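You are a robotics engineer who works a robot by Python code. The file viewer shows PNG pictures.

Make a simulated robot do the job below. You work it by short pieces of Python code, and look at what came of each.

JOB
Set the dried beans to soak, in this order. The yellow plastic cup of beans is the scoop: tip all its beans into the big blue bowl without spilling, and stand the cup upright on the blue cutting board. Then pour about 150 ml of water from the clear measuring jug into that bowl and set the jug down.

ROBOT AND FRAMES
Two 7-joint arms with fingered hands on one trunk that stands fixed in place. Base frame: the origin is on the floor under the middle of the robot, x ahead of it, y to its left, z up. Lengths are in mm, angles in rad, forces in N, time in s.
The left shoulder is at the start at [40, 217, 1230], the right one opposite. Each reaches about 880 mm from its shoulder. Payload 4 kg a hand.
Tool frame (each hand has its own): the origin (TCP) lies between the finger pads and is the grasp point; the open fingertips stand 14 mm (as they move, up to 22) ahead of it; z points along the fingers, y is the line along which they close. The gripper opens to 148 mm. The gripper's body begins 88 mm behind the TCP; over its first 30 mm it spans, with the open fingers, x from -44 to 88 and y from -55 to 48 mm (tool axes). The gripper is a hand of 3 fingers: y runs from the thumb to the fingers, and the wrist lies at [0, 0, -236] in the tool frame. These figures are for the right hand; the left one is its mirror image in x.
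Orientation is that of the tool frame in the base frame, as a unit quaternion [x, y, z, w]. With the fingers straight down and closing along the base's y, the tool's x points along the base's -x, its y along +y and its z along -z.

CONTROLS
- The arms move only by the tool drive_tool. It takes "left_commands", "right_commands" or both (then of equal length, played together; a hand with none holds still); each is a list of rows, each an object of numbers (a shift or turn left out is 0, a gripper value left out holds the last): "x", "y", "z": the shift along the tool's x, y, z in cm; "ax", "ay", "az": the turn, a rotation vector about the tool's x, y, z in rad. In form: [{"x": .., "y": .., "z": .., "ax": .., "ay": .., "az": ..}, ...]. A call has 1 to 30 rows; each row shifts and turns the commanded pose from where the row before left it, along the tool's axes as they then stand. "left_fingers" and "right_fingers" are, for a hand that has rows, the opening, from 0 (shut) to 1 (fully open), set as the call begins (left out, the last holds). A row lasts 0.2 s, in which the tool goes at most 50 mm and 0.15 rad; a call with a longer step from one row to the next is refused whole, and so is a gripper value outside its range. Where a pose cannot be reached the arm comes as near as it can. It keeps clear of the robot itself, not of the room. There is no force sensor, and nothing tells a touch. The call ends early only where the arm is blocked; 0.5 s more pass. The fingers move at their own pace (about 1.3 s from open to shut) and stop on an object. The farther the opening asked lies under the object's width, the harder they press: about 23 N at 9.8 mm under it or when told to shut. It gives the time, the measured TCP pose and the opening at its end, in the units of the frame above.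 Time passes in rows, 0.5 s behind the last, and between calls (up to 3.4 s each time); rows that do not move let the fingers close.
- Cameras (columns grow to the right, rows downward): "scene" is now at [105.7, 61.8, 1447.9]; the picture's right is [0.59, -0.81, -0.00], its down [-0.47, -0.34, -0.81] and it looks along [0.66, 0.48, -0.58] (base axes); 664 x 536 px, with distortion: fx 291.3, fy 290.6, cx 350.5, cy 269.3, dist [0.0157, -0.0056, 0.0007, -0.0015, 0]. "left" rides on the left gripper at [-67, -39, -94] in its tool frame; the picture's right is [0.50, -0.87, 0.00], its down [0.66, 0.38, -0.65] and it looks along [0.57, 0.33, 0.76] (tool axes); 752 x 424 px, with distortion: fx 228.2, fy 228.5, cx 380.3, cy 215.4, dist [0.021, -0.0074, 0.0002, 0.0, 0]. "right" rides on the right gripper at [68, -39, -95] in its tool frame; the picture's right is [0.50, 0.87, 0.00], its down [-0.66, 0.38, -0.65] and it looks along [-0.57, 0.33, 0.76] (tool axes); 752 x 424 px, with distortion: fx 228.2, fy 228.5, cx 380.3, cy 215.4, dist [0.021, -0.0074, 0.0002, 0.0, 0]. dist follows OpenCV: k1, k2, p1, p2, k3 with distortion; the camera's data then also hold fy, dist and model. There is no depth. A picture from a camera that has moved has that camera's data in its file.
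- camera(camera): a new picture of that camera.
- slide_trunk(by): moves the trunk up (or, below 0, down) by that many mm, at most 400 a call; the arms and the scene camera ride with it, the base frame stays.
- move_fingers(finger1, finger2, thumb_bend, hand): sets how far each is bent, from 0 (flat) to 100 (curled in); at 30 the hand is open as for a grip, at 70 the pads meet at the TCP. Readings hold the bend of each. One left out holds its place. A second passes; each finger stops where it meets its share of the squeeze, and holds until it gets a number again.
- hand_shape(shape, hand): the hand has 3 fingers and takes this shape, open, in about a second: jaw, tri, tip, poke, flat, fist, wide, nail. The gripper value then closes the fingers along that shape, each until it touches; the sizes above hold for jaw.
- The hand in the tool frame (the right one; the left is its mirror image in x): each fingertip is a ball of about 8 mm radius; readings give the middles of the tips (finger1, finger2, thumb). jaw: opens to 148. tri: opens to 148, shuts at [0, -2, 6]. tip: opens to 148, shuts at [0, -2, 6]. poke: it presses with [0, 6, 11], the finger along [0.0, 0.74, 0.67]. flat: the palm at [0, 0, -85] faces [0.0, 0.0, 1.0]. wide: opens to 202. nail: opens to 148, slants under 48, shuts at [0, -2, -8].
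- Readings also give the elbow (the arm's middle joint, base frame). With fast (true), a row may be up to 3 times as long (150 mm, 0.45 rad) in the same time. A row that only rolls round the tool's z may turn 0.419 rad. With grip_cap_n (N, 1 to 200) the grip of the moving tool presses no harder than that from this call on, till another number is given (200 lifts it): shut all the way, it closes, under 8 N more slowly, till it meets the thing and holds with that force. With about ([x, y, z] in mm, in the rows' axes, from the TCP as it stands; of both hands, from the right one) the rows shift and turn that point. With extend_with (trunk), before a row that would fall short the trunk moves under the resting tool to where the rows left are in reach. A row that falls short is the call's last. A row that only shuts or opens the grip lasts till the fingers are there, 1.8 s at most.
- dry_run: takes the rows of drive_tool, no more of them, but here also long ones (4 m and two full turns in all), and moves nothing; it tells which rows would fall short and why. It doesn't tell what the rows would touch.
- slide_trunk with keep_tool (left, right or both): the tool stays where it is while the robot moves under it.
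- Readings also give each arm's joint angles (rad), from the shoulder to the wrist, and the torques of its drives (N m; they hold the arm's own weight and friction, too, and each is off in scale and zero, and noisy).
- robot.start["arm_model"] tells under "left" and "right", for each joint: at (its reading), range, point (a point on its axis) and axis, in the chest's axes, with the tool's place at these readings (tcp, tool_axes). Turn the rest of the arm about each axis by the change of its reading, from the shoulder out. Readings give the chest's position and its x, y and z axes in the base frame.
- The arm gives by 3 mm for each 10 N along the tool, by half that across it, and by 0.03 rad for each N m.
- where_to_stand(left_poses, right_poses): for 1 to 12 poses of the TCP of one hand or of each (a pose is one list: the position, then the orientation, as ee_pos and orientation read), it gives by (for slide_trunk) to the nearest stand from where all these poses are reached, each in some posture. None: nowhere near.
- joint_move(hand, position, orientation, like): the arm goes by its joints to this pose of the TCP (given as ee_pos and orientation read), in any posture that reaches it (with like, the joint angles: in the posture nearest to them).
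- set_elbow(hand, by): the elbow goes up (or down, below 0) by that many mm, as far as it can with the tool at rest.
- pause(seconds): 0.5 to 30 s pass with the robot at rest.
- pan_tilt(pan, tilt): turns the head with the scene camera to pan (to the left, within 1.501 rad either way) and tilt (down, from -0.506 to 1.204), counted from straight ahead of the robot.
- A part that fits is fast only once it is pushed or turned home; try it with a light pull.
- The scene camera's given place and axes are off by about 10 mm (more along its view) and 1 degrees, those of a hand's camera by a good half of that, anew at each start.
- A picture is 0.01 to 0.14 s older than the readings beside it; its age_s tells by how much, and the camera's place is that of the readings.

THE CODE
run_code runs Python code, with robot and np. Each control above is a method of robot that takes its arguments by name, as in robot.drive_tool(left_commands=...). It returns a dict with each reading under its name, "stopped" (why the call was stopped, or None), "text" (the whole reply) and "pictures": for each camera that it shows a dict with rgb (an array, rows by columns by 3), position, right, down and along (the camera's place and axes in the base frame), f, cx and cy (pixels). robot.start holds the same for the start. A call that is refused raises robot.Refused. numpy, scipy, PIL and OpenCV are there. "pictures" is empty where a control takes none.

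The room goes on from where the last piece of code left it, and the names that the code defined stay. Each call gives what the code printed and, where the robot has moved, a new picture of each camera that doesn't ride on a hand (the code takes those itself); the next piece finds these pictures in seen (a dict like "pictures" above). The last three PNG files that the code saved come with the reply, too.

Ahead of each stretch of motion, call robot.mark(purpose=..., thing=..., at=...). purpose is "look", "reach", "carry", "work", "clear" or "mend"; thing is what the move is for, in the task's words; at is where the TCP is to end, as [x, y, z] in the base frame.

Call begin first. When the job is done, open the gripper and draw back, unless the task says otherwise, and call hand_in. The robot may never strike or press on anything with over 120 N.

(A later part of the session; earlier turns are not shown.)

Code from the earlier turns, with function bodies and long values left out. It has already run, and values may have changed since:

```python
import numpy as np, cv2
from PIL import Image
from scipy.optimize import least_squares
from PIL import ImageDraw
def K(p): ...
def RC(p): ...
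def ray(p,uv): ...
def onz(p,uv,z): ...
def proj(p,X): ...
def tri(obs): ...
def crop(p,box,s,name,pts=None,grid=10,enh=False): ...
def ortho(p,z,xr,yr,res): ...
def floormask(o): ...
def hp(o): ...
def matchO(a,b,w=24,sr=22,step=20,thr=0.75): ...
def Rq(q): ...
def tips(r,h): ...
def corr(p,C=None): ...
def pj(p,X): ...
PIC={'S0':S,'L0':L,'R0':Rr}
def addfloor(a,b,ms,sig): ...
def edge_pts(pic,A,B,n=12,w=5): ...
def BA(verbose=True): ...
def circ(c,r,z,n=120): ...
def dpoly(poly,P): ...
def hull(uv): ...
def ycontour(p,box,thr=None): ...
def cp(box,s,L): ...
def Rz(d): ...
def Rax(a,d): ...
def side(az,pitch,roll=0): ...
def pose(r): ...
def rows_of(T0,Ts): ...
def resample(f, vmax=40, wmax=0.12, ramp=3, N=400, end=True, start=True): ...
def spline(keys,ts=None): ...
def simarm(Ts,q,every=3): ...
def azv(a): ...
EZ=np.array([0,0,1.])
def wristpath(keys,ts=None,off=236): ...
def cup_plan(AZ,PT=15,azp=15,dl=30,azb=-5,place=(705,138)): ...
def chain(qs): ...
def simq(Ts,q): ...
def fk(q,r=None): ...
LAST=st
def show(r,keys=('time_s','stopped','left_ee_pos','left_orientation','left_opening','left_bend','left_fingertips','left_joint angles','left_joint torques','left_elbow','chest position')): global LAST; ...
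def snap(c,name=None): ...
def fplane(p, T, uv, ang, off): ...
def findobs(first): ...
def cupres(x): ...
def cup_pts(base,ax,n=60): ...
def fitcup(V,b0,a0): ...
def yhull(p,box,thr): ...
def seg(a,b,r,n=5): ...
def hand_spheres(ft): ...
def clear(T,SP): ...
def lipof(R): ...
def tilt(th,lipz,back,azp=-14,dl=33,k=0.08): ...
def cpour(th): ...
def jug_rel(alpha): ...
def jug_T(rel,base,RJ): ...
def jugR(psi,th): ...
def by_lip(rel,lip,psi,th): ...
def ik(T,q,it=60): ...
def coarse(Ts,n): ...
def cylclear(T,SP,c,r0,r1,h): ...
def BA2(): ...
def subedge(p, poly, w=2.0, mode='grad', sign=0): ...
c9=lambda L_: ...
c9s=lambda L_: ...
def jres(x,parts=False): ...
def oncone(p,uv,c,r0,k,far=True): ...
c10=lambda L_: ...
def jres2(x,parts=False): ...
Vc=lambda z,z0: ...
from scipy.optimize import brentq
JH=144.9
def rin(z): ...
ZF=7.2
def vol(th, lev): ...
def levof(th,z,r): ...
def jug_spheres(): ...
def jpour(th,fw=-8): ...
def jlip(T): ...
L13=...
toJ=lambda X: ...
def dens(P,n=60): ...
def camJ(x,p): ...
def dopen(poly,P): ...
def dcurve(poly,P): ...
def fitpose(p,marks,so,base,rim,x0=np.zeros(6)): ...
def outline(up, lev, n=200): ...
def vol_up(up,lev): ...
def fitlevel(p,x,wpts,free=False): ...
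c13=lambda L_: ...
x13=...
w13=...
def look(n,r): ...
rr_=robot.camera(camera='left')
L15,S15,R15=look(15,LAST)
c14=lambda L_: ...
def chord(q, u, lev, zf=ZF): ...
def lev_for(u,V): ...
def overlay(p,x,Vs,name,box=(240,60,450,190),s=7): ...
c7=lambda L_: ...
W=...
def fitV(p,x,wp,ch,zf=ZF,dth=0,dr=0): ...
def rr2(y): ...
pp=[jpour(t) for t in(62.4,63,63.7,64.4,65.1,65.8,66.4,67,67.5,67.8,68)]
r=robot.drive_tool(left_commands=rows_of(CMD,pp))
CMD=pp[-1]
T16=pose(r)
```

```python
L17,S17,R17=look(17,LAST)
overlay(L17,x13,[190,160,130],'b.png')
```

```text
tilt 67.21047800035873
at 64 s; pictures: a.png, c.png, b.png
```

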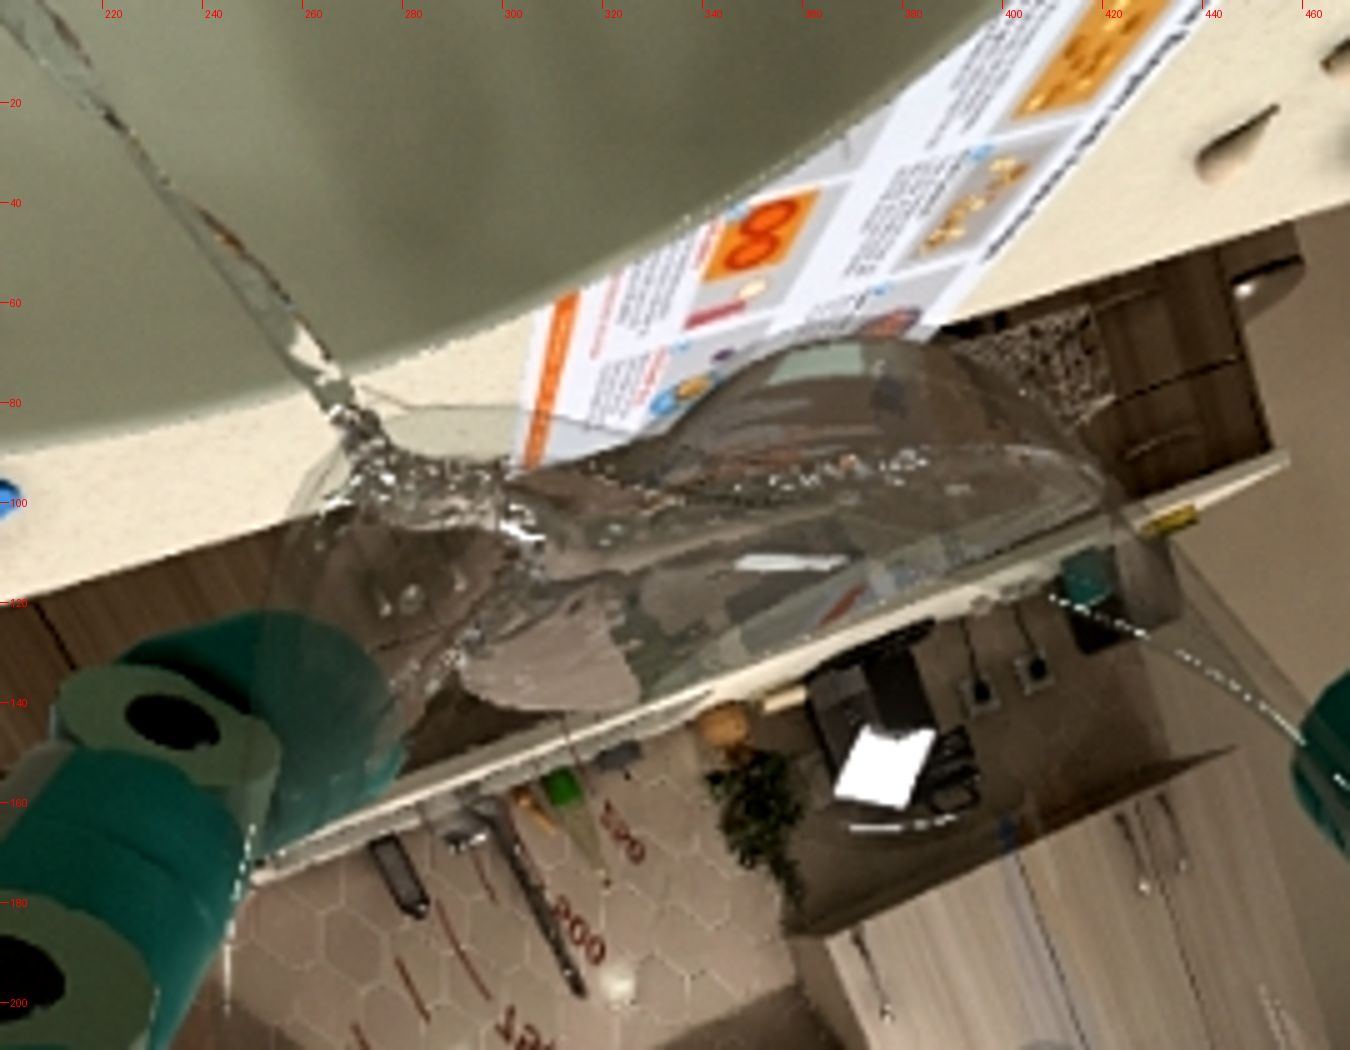

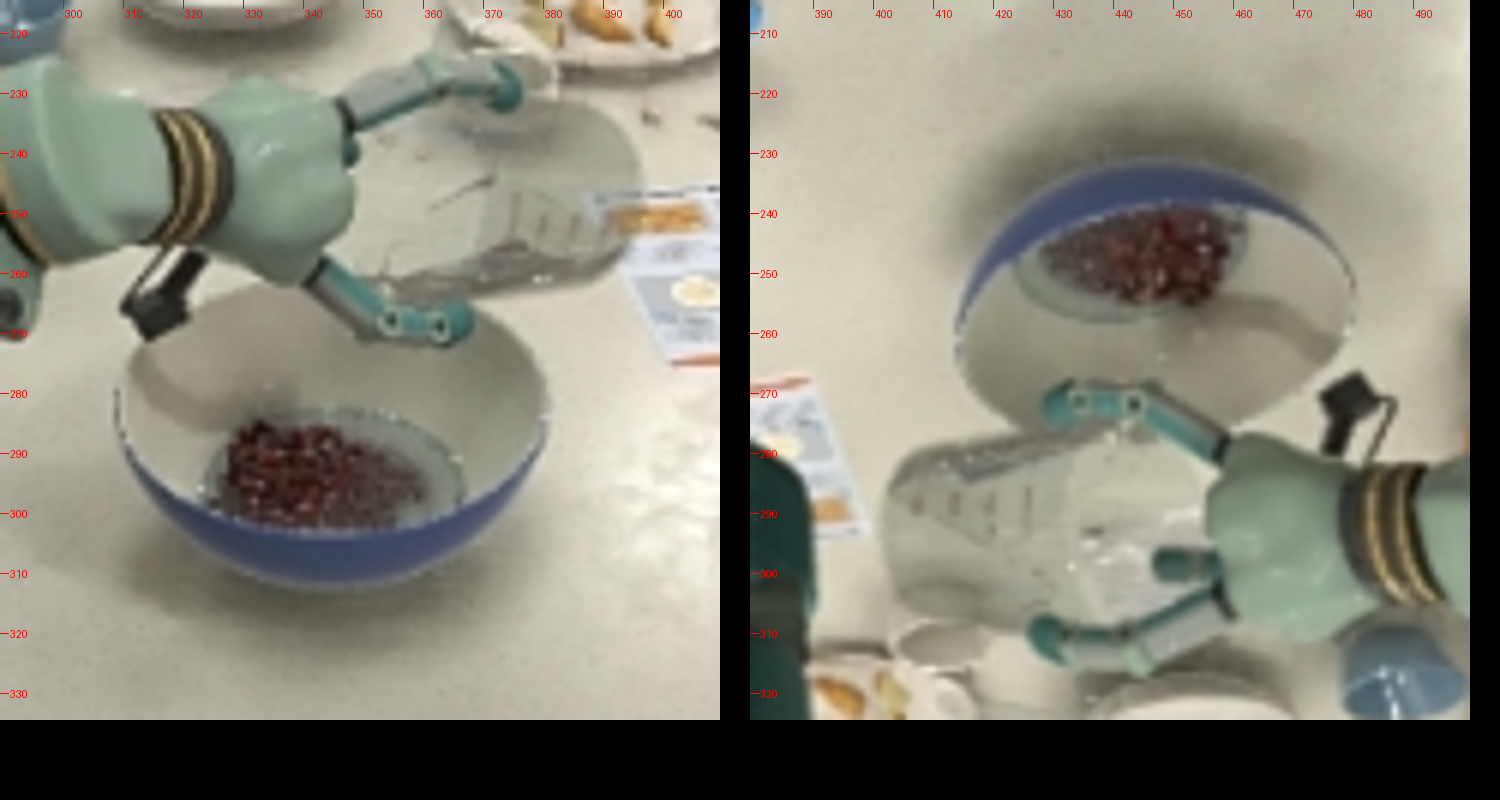

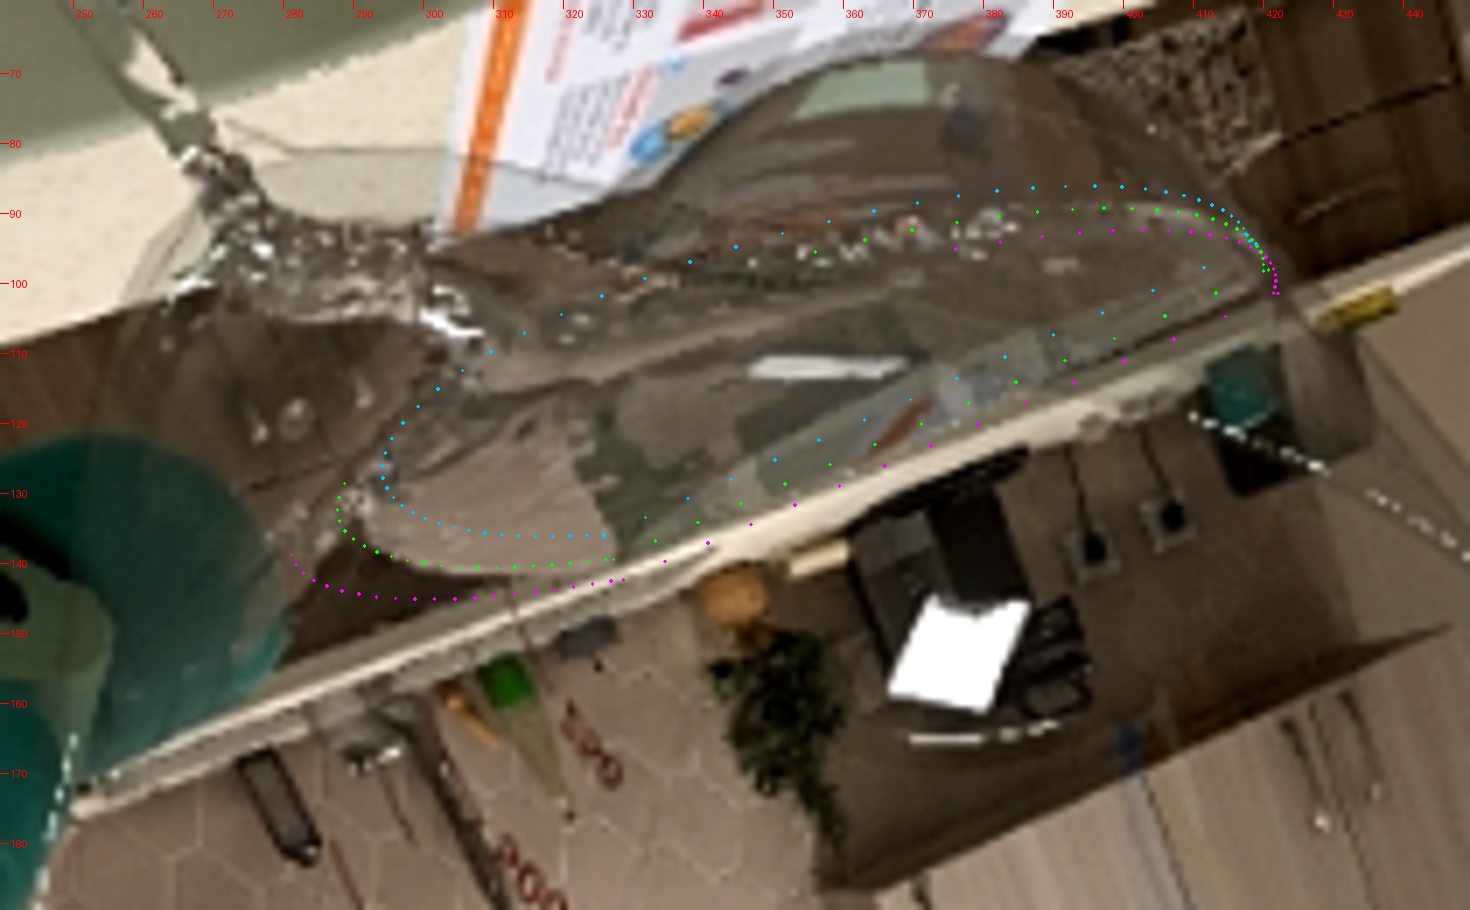

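```python
L18=snap('left','L18')
W['L17']=(c7([(365,520),(400,553),(450,571),(520,576),(590,570),(1265,270),(1235,228),(1180,206),(1120,200)]),c7([(1080,365),(1150,333),(1220,302)]))
crop(L18,(230,50,500,310),5,'a.png',grid=20,enh=True)
for dth in(0,-.7,-1.2):print(dth,fitV(L17,x13,*W['L17'],dth=dth,dr=.5)[:3])
overlay(L18,x13,[170,155,140],'b.png')
```

```text
0 ([(np.float64(156.5), 1.17), (np.float64(172.7), 0.04), (np.float64(160.7), 1.4)], np.float64(67.22), np.float64(-3.1))
-0.7 ([(np.float64(157.9), 0.7), (np.float64(165.6), 0.04), (np.float64(160.1), 0.77)], np.float64(66.52), np.float64(-2.3))
-1.2 ([(np.float64(159.2), 0.45), (np.float64(160.9), 0.04), (np.float64(159.7), 0.41)], np.float64(66.02), np.float64(-1.8))
tilt 67.21562314289704
at 68 s; pictures: a.png, b.png
```

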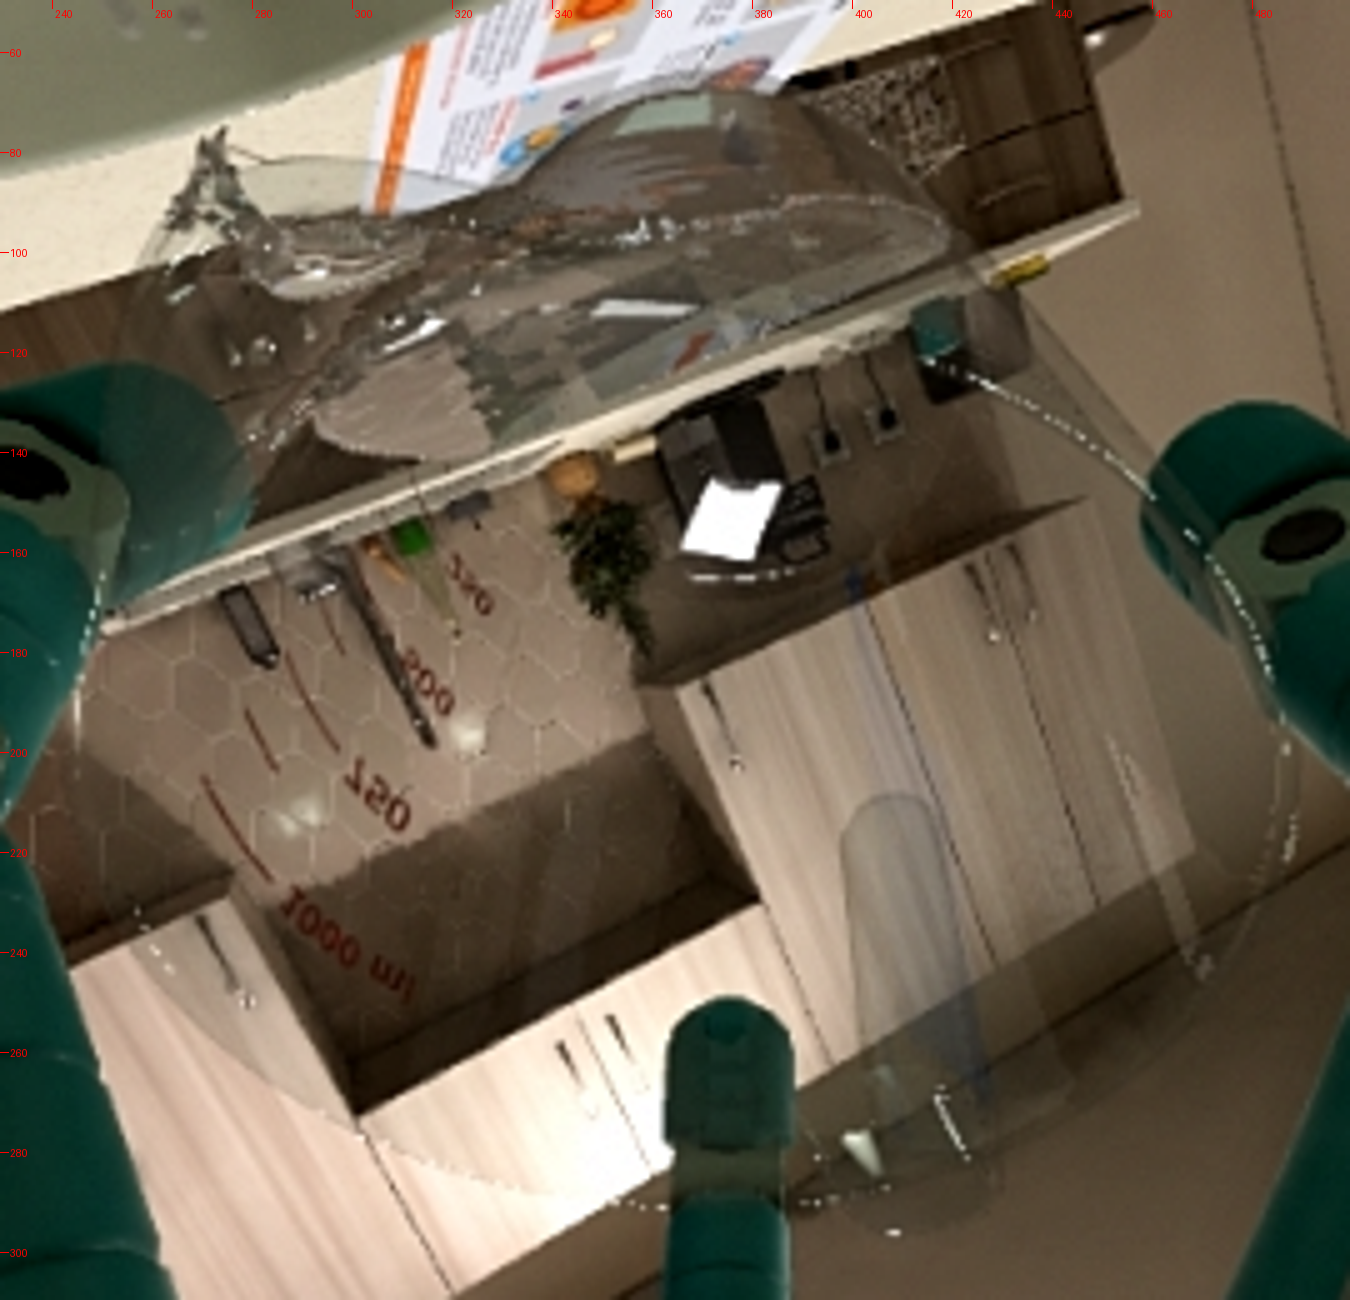

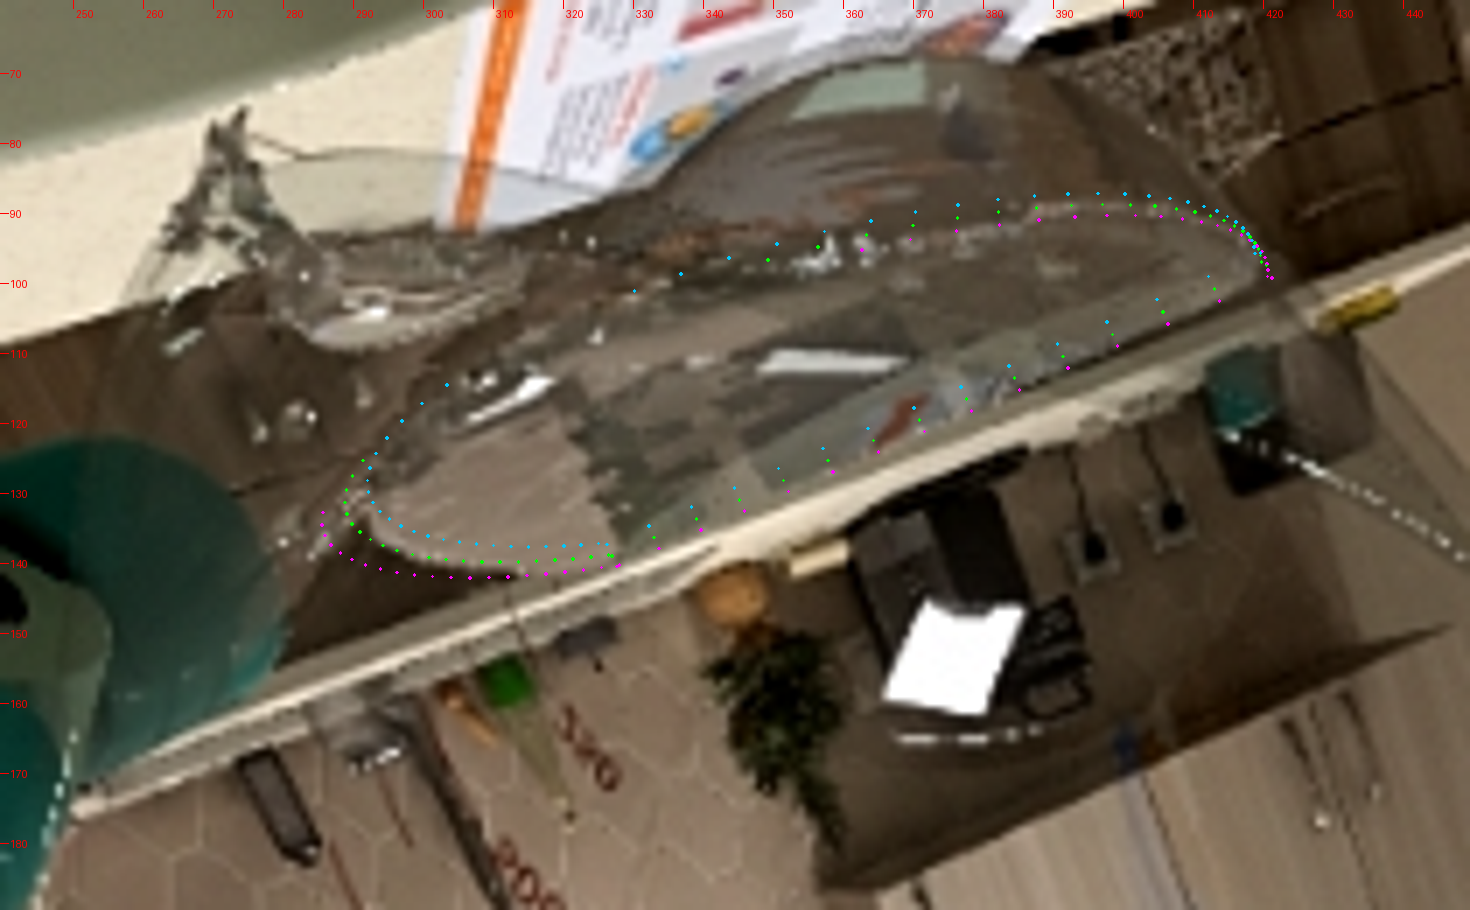

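```python
c18=lambda L_:cp([230,50],5,L_)
x18,e=fitpose(L18,{1000:c18([(203,776),(273,882)]),875:c18([(246,709),(278,773)]),750:c18([(286,652),(338,750)])},
  c18([(128,300),(150,235),(270,158),(340,157),(420,167),(490,185)]),c18([(600,113),(660,93),(715,88)]),
  c18([(1295,790),(1285,860),(1240,940),(1150,1040),(830,1200),(640,1207),(500,1183),(360,1132),(230,1050),(150,960)]),x13)
print(x18.round(1),e)
W['L18']=(c7([(368,515),(400,548),(450,566),(520,573),(590,567),(1262,268),(1232,226),(1180,204),(1120,198)]),c7([(1080,362),(1150,331),(1220,299)]))
for xx in(x13,x18):
  for dth in(0,-.7,-1.2):print(dth,fitV(L18,xx,*W['L18'],dth=dth,dr=.5)[:3])
# crest that explains both resting states
for th,V in((60.3,250),(66.1,157)):print(th,round(brentq(lambda l:vol(th,l)-V,-60,100),2),[round(levof(th,z,r_),2) for z,r_ in((JH,69.4),(125,56.5),(130,58.5),(120,55.8))])
for z,r_ in((JH,69.4),(125,56.5),(115,55.5)):
    off=brentq(lambda l:vol(66.1,l)-157,-60,100)-levof(66.1,z,r_)
    print(z,[round(vol(66.1+d,levof(66.1+d,z,r_)+off)) for d in(-5.9,0,1.5,2,2.5,3)])
```

```text
[ -0.1   1.5  -1.    2.2  -1.5 -13.9] 0.6823832828498948
0 ([(np.float64(153.2), 1.13), (np.float64(169.8), 0.03), (np.float64(157.4), 1.4)], np.float64(67.22), np.float64(-3.4))
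-0.7 ([(np.float64(154.6), 0.68), (np.float64(162.9), 0.03), (np.float64(156.8), 0.76)], np.float64(66.52), np.float64(-2.7))
-1.2 ([(np.float64(156.0), 0.46), (np.float64(158.2), 0.03), (np.float64(156.6), 0.42)], np.float64(66.02), np.float64(-2.1))
0 ([(np.float64(142.9), 1.38), (np.float64(161.6), 0.04), (np.float64(147.1), 1.63)], np.float64(67.72), np.float64(-5.0))
-0.7 ([(np.float64(145.2), 1.25), (np.float64(154.8), 0.04), (np.float64(147.4), 1.3)], np.float64(67.02), np.float64(-4.2))
-1.2 ([(np.float64(146.8), 1.26), (np.float64(150.3), 0.04), (np.float64(147.6), 1.22)], np.float64(66.52), np.float64(-3.6))
60.3 12.87 [np.float64(11.51), np.float64(12.85), np.float64(13.59), np.float64(10.99)]
66.1 -2.19 [np.float64(-4.74), np.float64(-1.01), np.float64(-0.82), np.float64(-2.4)]
144.9 [266, 157, 133, 125, 118, 111]
125 [238, 157, 139, 133, 127, 121]
115 [227, 157, 141, 136, 131, 126]
at 68 s; pictures: none, as the robot has not moved
```

```python
def redmap(p):
    a=np.log(p['rgb'].astype(np.float32)+8);d=a[...,0]-.5*(a[...,1]+a[...,2])
    return np.clip(d-cv2.medianBlur(np.clip(d*200+100,0,255).astype(np.uint8),15).astype(np.float32)/200+.5,0,1)
def shift(a,b,box,sr=5):
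    x0,y0,x1,y1=box;s=4
    A=cv2.resize(redmap(a)[y0:y1,x0:x1],None,fx=s,fy=s,interpolation=cv2.INTER_CUBIC);B=cv2.resize(redmap(b)[y0-sr:y1+sr,x0-sr:x1+sr],None,fx=s,fy=s,interpolation=cv2.INTER_CUBIC)
    r=cv2.matchTemplate(B,A,cv2.TM_CCOEFF_NORMED);y,x=np.unravel_index(r.argmax(),r.shape);return (x/s-sr,y/s-sr,round(float(r.max()),2))
boxes={'1000':(283,224,315,252),'m1000':(266,202,287,228),'750':(296,198,315,219),'500':(308,177,323,195),'250':(317,158,331,175)}
for n in('L10','L11','L12','L13','L14','L15','L16','L17'):
    print(n,{k:shift(L18,PIC[n],b) for k,b in boxes.items()})
im=Image.new('RGB',(1500,1200))
for i,n in enumerate(('L12','L13','L15','L18')):
    im.paste(crop(PIC[n],(255,55,440,125),4,None,enh=True),(750*(i%2),290*(i//2)))
    im.paste(crop(PIC[n],(340,195,500,300),3,None,enh=True),(500*(i%3),580+310*(i//3)))
im.save('a.png')
```

```text
L10 {'1000': (np.float64(2.0), np.float64(0.75), 0.93), 'm1000': (np.float64(2.25), np.float64(1.0), 0.92), '750': (np.float64(2.0), np.float64(1.0), 0.91), '500': (np.float64(1.75), np.float64(1.5), 0.82), '250': (np.float64(-4.0), np.float64(-1.5), 0.56)}
L11 {'1000': (np.float64(1.75), np.float64(1.5), 0.91), 'm1000': (np.float64(1.75), np.float64(1.75), 0.91), '750': (np.float64(1.5), np.float64(1.75), 0.9), '500': (np.float64(1.5), np.float64(2.25), 0.83), '250': (np.float64(-3.75), np.float64(-0.75), 0.55)}
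L12 {'1000': (np.float64(1.5), np.float64(1.0), 0.93), 'm1000': (np.float64(1.25), np.float64(0.75), 0.91), '750': (np.float64(1.25), np.float64(1.25), 0.91), '500': (np.float64(1.5), np.float64(1.75), 0.81), '250': (np.float64(-0.5), np.float64(5.0), 0.57)}
L13 {'1000': (np.float64(0.25), np.float64(-1.0), 0.91), 'm1000': (np.float64(0.25), np.float64(-1.25), 0.86), '750': (np.float64(0.25), np.float64(-1.25), 0.85), '500': (np.float64(0.25), np.float64(-0.75), 0.87), '250': (np.float64(0.0), np.float64(-1.0), 0.78)}
L14 {'1000': (np.float64(0.5), np.float64(-0.75), 0.84), 'm1000': (np.float64(0.75), np.float64(-0.25), 0.93), '750': (np.float64(0.5), np.float64(-0.75), 0.95), '500': (np.float64(0.75), np.float64(-1.5), 0.75), '250': (np.float64(0.25), np.float64(-1.25), 0.55)}
L15 {'1000': (np.float64(0.5), np.float64(-0.5), 0.86), 'm1000': (np.float64(0.5), np.float64(-0.5), 0.94), '750': (np.float64(0.5), np.float64(-0.5), 0.95), '500': (np.float64(0.75), np.float64(-1.25), 0.73), '250': (np.float64(0.25), np.float64(-0.75), 0.67)}
L16 {'1000': (np.float64(0.0), np.float64(-0.5), 0.95), 'm1000': (np.float64(0.0), np.float64(-0.5), 0.96), '750': (np.float64(0.0), np.float64(-0.5), 0.97), '500': (np.float64(0.0), np.float64(-0.5), 0.98), '250': (np.float64(0.0), np.float64(-0.75), 0.97)}
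L17 {'1000': (np.float64(0.25), np.float64(-0.25), 0.97), 'm1000': (np.float64(0.25), np.float64(-0.25), 0.96), '750': (np.float64(0.25), np.float64(-0.25), 0.97), '500': (np.float64(0.25), np.float64(-0.25), 0.95), '250': (np.float64(0.25), np.float64(-0.25), 0.92)}
at 68 s; pictures: a.png
```

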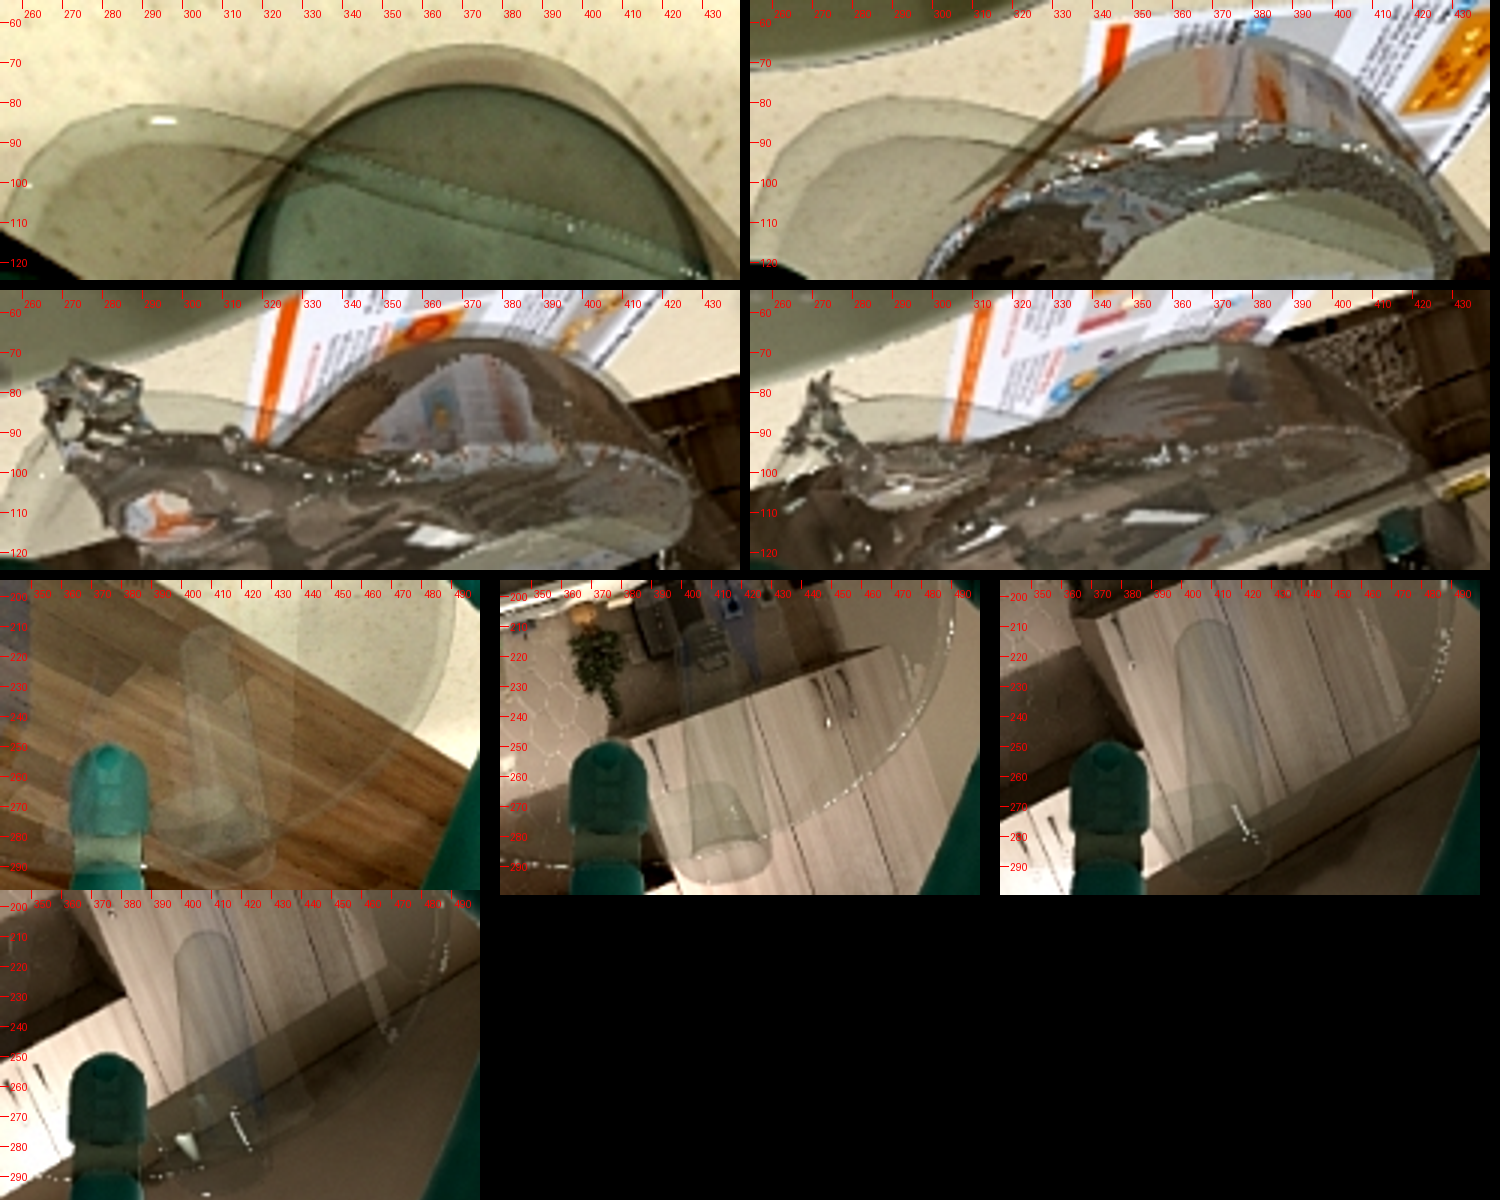

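```python
pp=[jpour(t) for t in(68.4,68.9,69.4,69.7)]
r=robot.drive_tool(left_commands=rows_of(CMD,pp));show(r);CMD=pp[-1];T19=pose(r);print(CMD[0],jlip(T19))
```

```text
time_s 72.8
stopped None
left_ee_pos [719.3, 477.0, 1103.9]
left_orientation [0.819, -0.04, 0.565, 0.092]
left_opening 109.8
left_bend [38.0, 42.0, 41.0]
left_fingertips [[-57.9, 33.1, 6.5], [52.2, 30.0, 6.2], [-0.1, -59.5, 6.3]]
left_joint angles [0.665, 0.726, -0.101, 1.215, -2.192, 0.899, 0.918]
left_joint torques [22.68, 10.31, 4.81, 8.23, 0.58, -0.58, -0.04]
left_elbow [234.6, 456.9, 1121.1]
chest position [6.3, 3.6, 1320.2]
[ 719.66250853  477.05176345 1101.75666677] (array([ 673.,  488., 1047.]), 69.84)
at 73 s; pictures: scene
```

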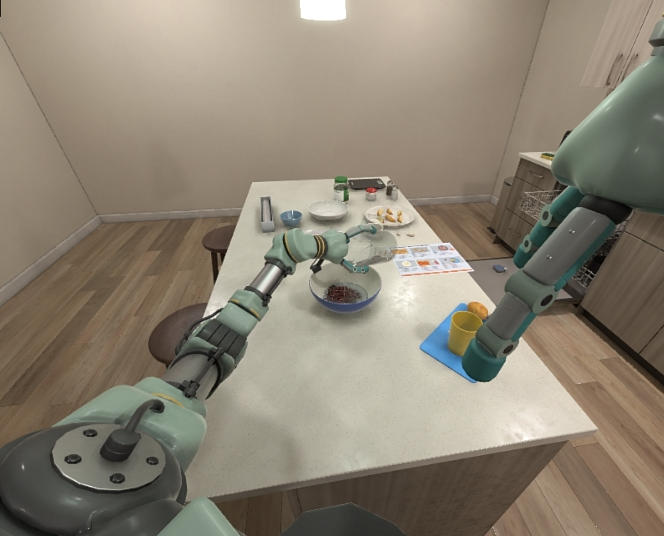

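```python
L19,S19,R19=look(19,LAST)
print({k:shift(L18,L19,b) for k,b in boxes.items()})
overlay(L19,x13,[155,140,125],'b.png')
```

```text
{'1000': (np.float64(0.0), np.float64(0.0), 0.96), 'm1000': (np.float64(0.0), np.float64(0.0), 0.92), '750': (np.float64(0.0), np.float64(0.0), 0.96), '500': (np.float64(0.0), np.float64(0.0), 0.86), '250': (np.float64(0.0), np.float64(0.0), 0.95)}
tilt 69.11532452473085
at 76 s; pictures: a.png, c.png, b.png
```

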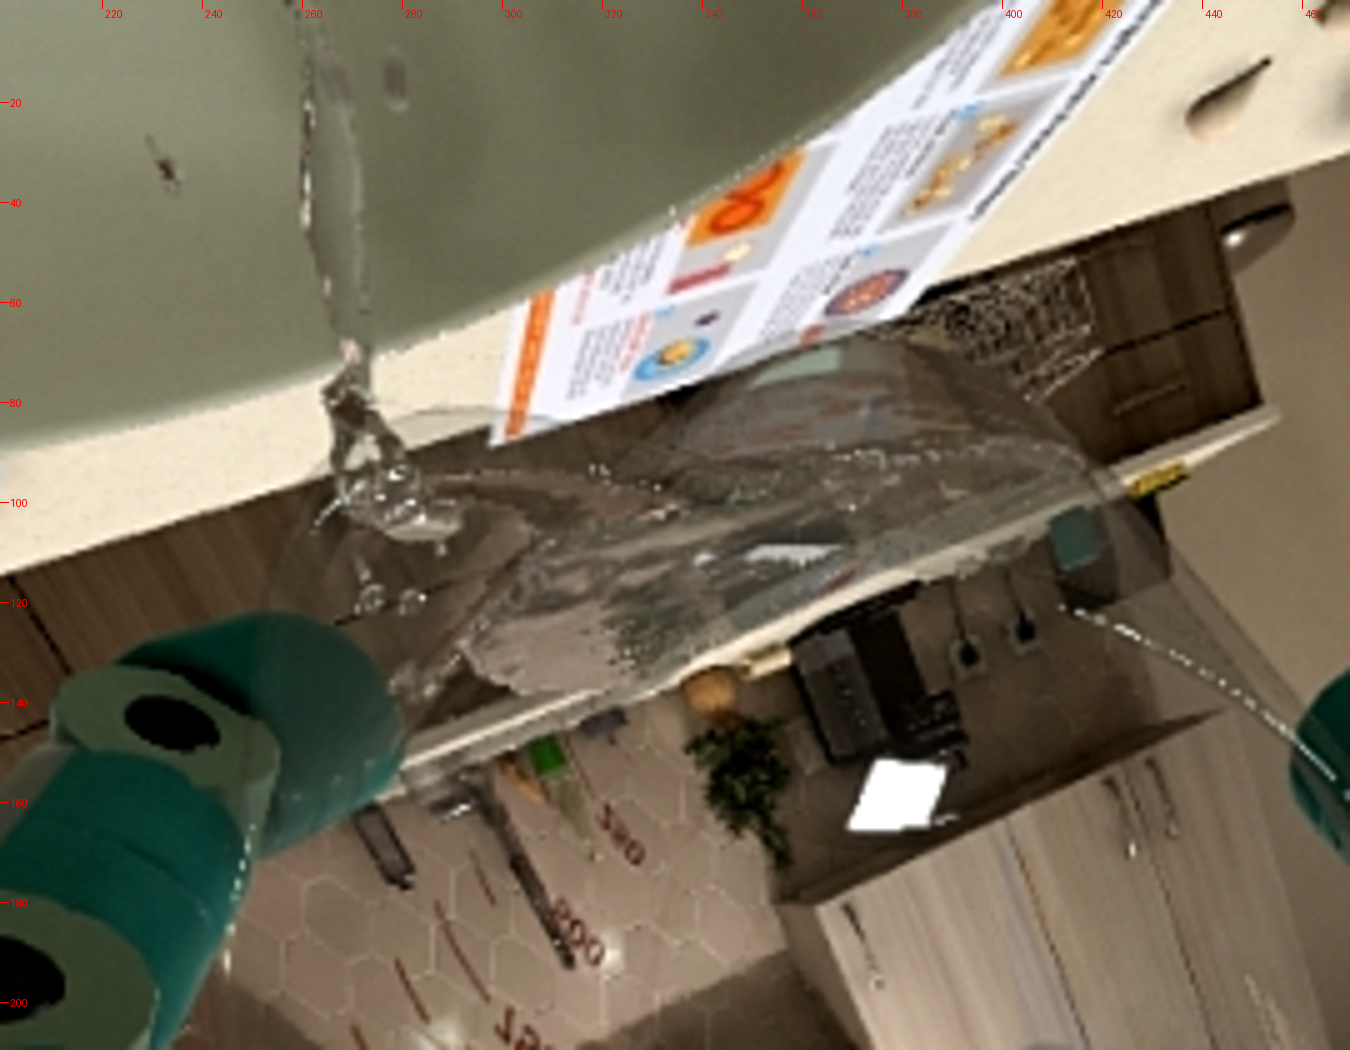

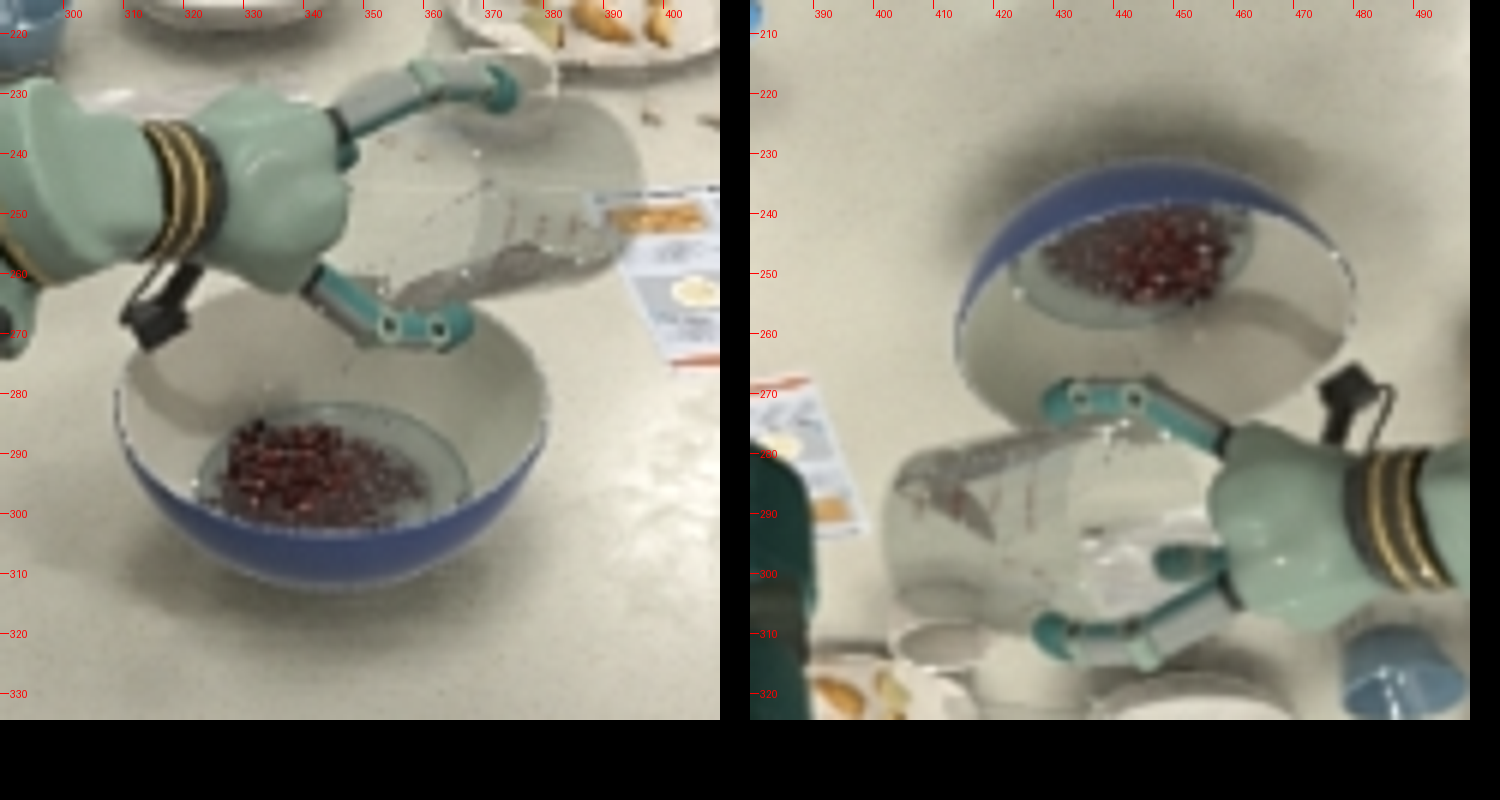

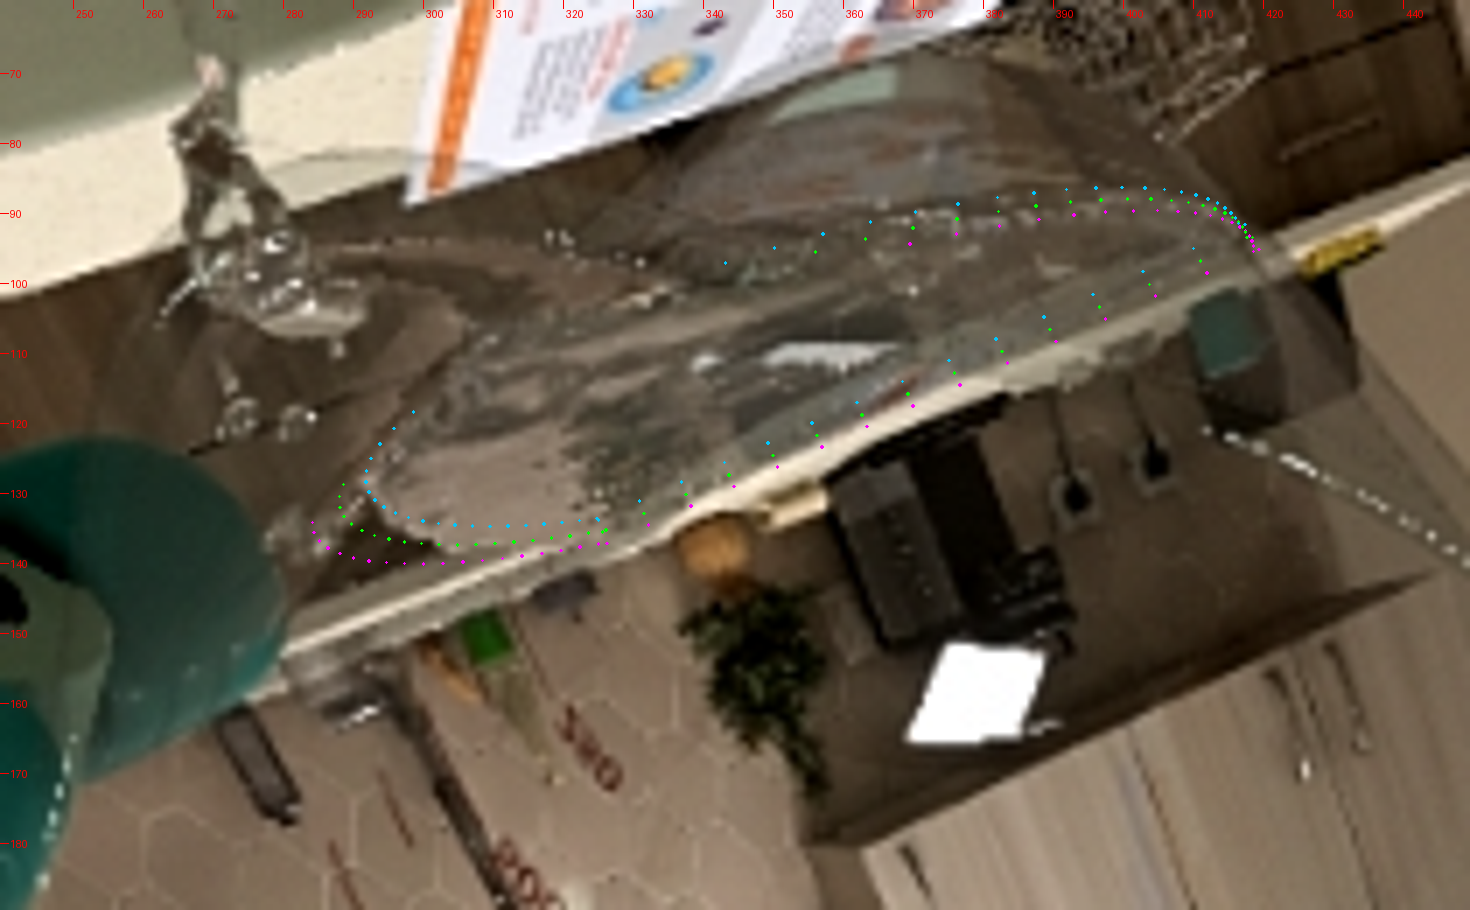

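```python
pp=[jpour(t) for t in(68.5,66,62.5,58.5,54.5,51.5,50)]
r=robot.drive_tool(left_commands=rows_of(CMD,pp));show(r);CMD=pp[-1];T20=pose(r);print(CMD[0],jlip(T20))
```

```text
time_s 81.2
stopped None
left_ee_pos [735.1, 474.3, 1127.1]
left_orientation [0.904, -0.046, 0.419, 0.067]
left_opening 109.4
left_bend [38.0, 41.0, 42.0]
left_fingertips [[-56.2, 33.9, 6.2], [52.2, 30.0, 6.2], [-0.1, -59.5, 6.3]]
left_joint angles [1.031, 0.764, -0.431, 1.031, -2.416, 1.283, 0.99]
left_joint torques [26.34, 6.33, 4.66, 6.53, 0.34, -0.45, -0.06]
left_elbow [286.3, 461.8, 1206.1]
chest position [6.5, 3.6, 1320.1]
[ 735.79704671  473.62226149 1125.72479926] (array([ 672.,  489., 1089.]), 50.23)
at 81 s; pictures: scene
```

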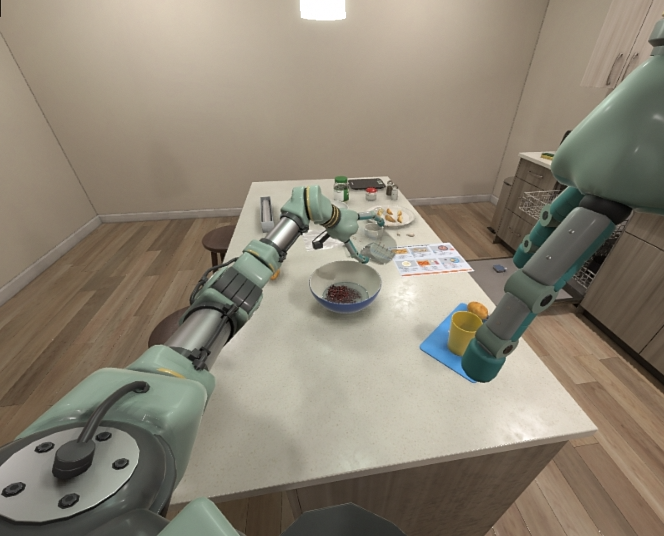

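```python
L20,S20,R20=look(20,LAST)
print({k:shift(L13,L20,b) for k,b in boxes.items()})
overlay(L20,x13,[160,135,110],'b.png',box=(270,55,450,175),s=8)
crop(L20,(270,55,450,175),8,'a.png',enh=True)
```

```text
{'1000': (np.float64(-0.5), np.float64(1.0), 0.93), 'm1000': (np.float64(-1.25), np.float64(0.0), 0.91), '750': (np.float64(-0.5), np.float64(1.0), 0.88), '500': (np.float64(-0.25), np.float64(1.25), 0.95), '250': (np.float64(-0.5), np.float64(0.75), 0.8)}
tilt 49.46342383572719
at 81 s; pictures: c.png, b.png, a.png
```

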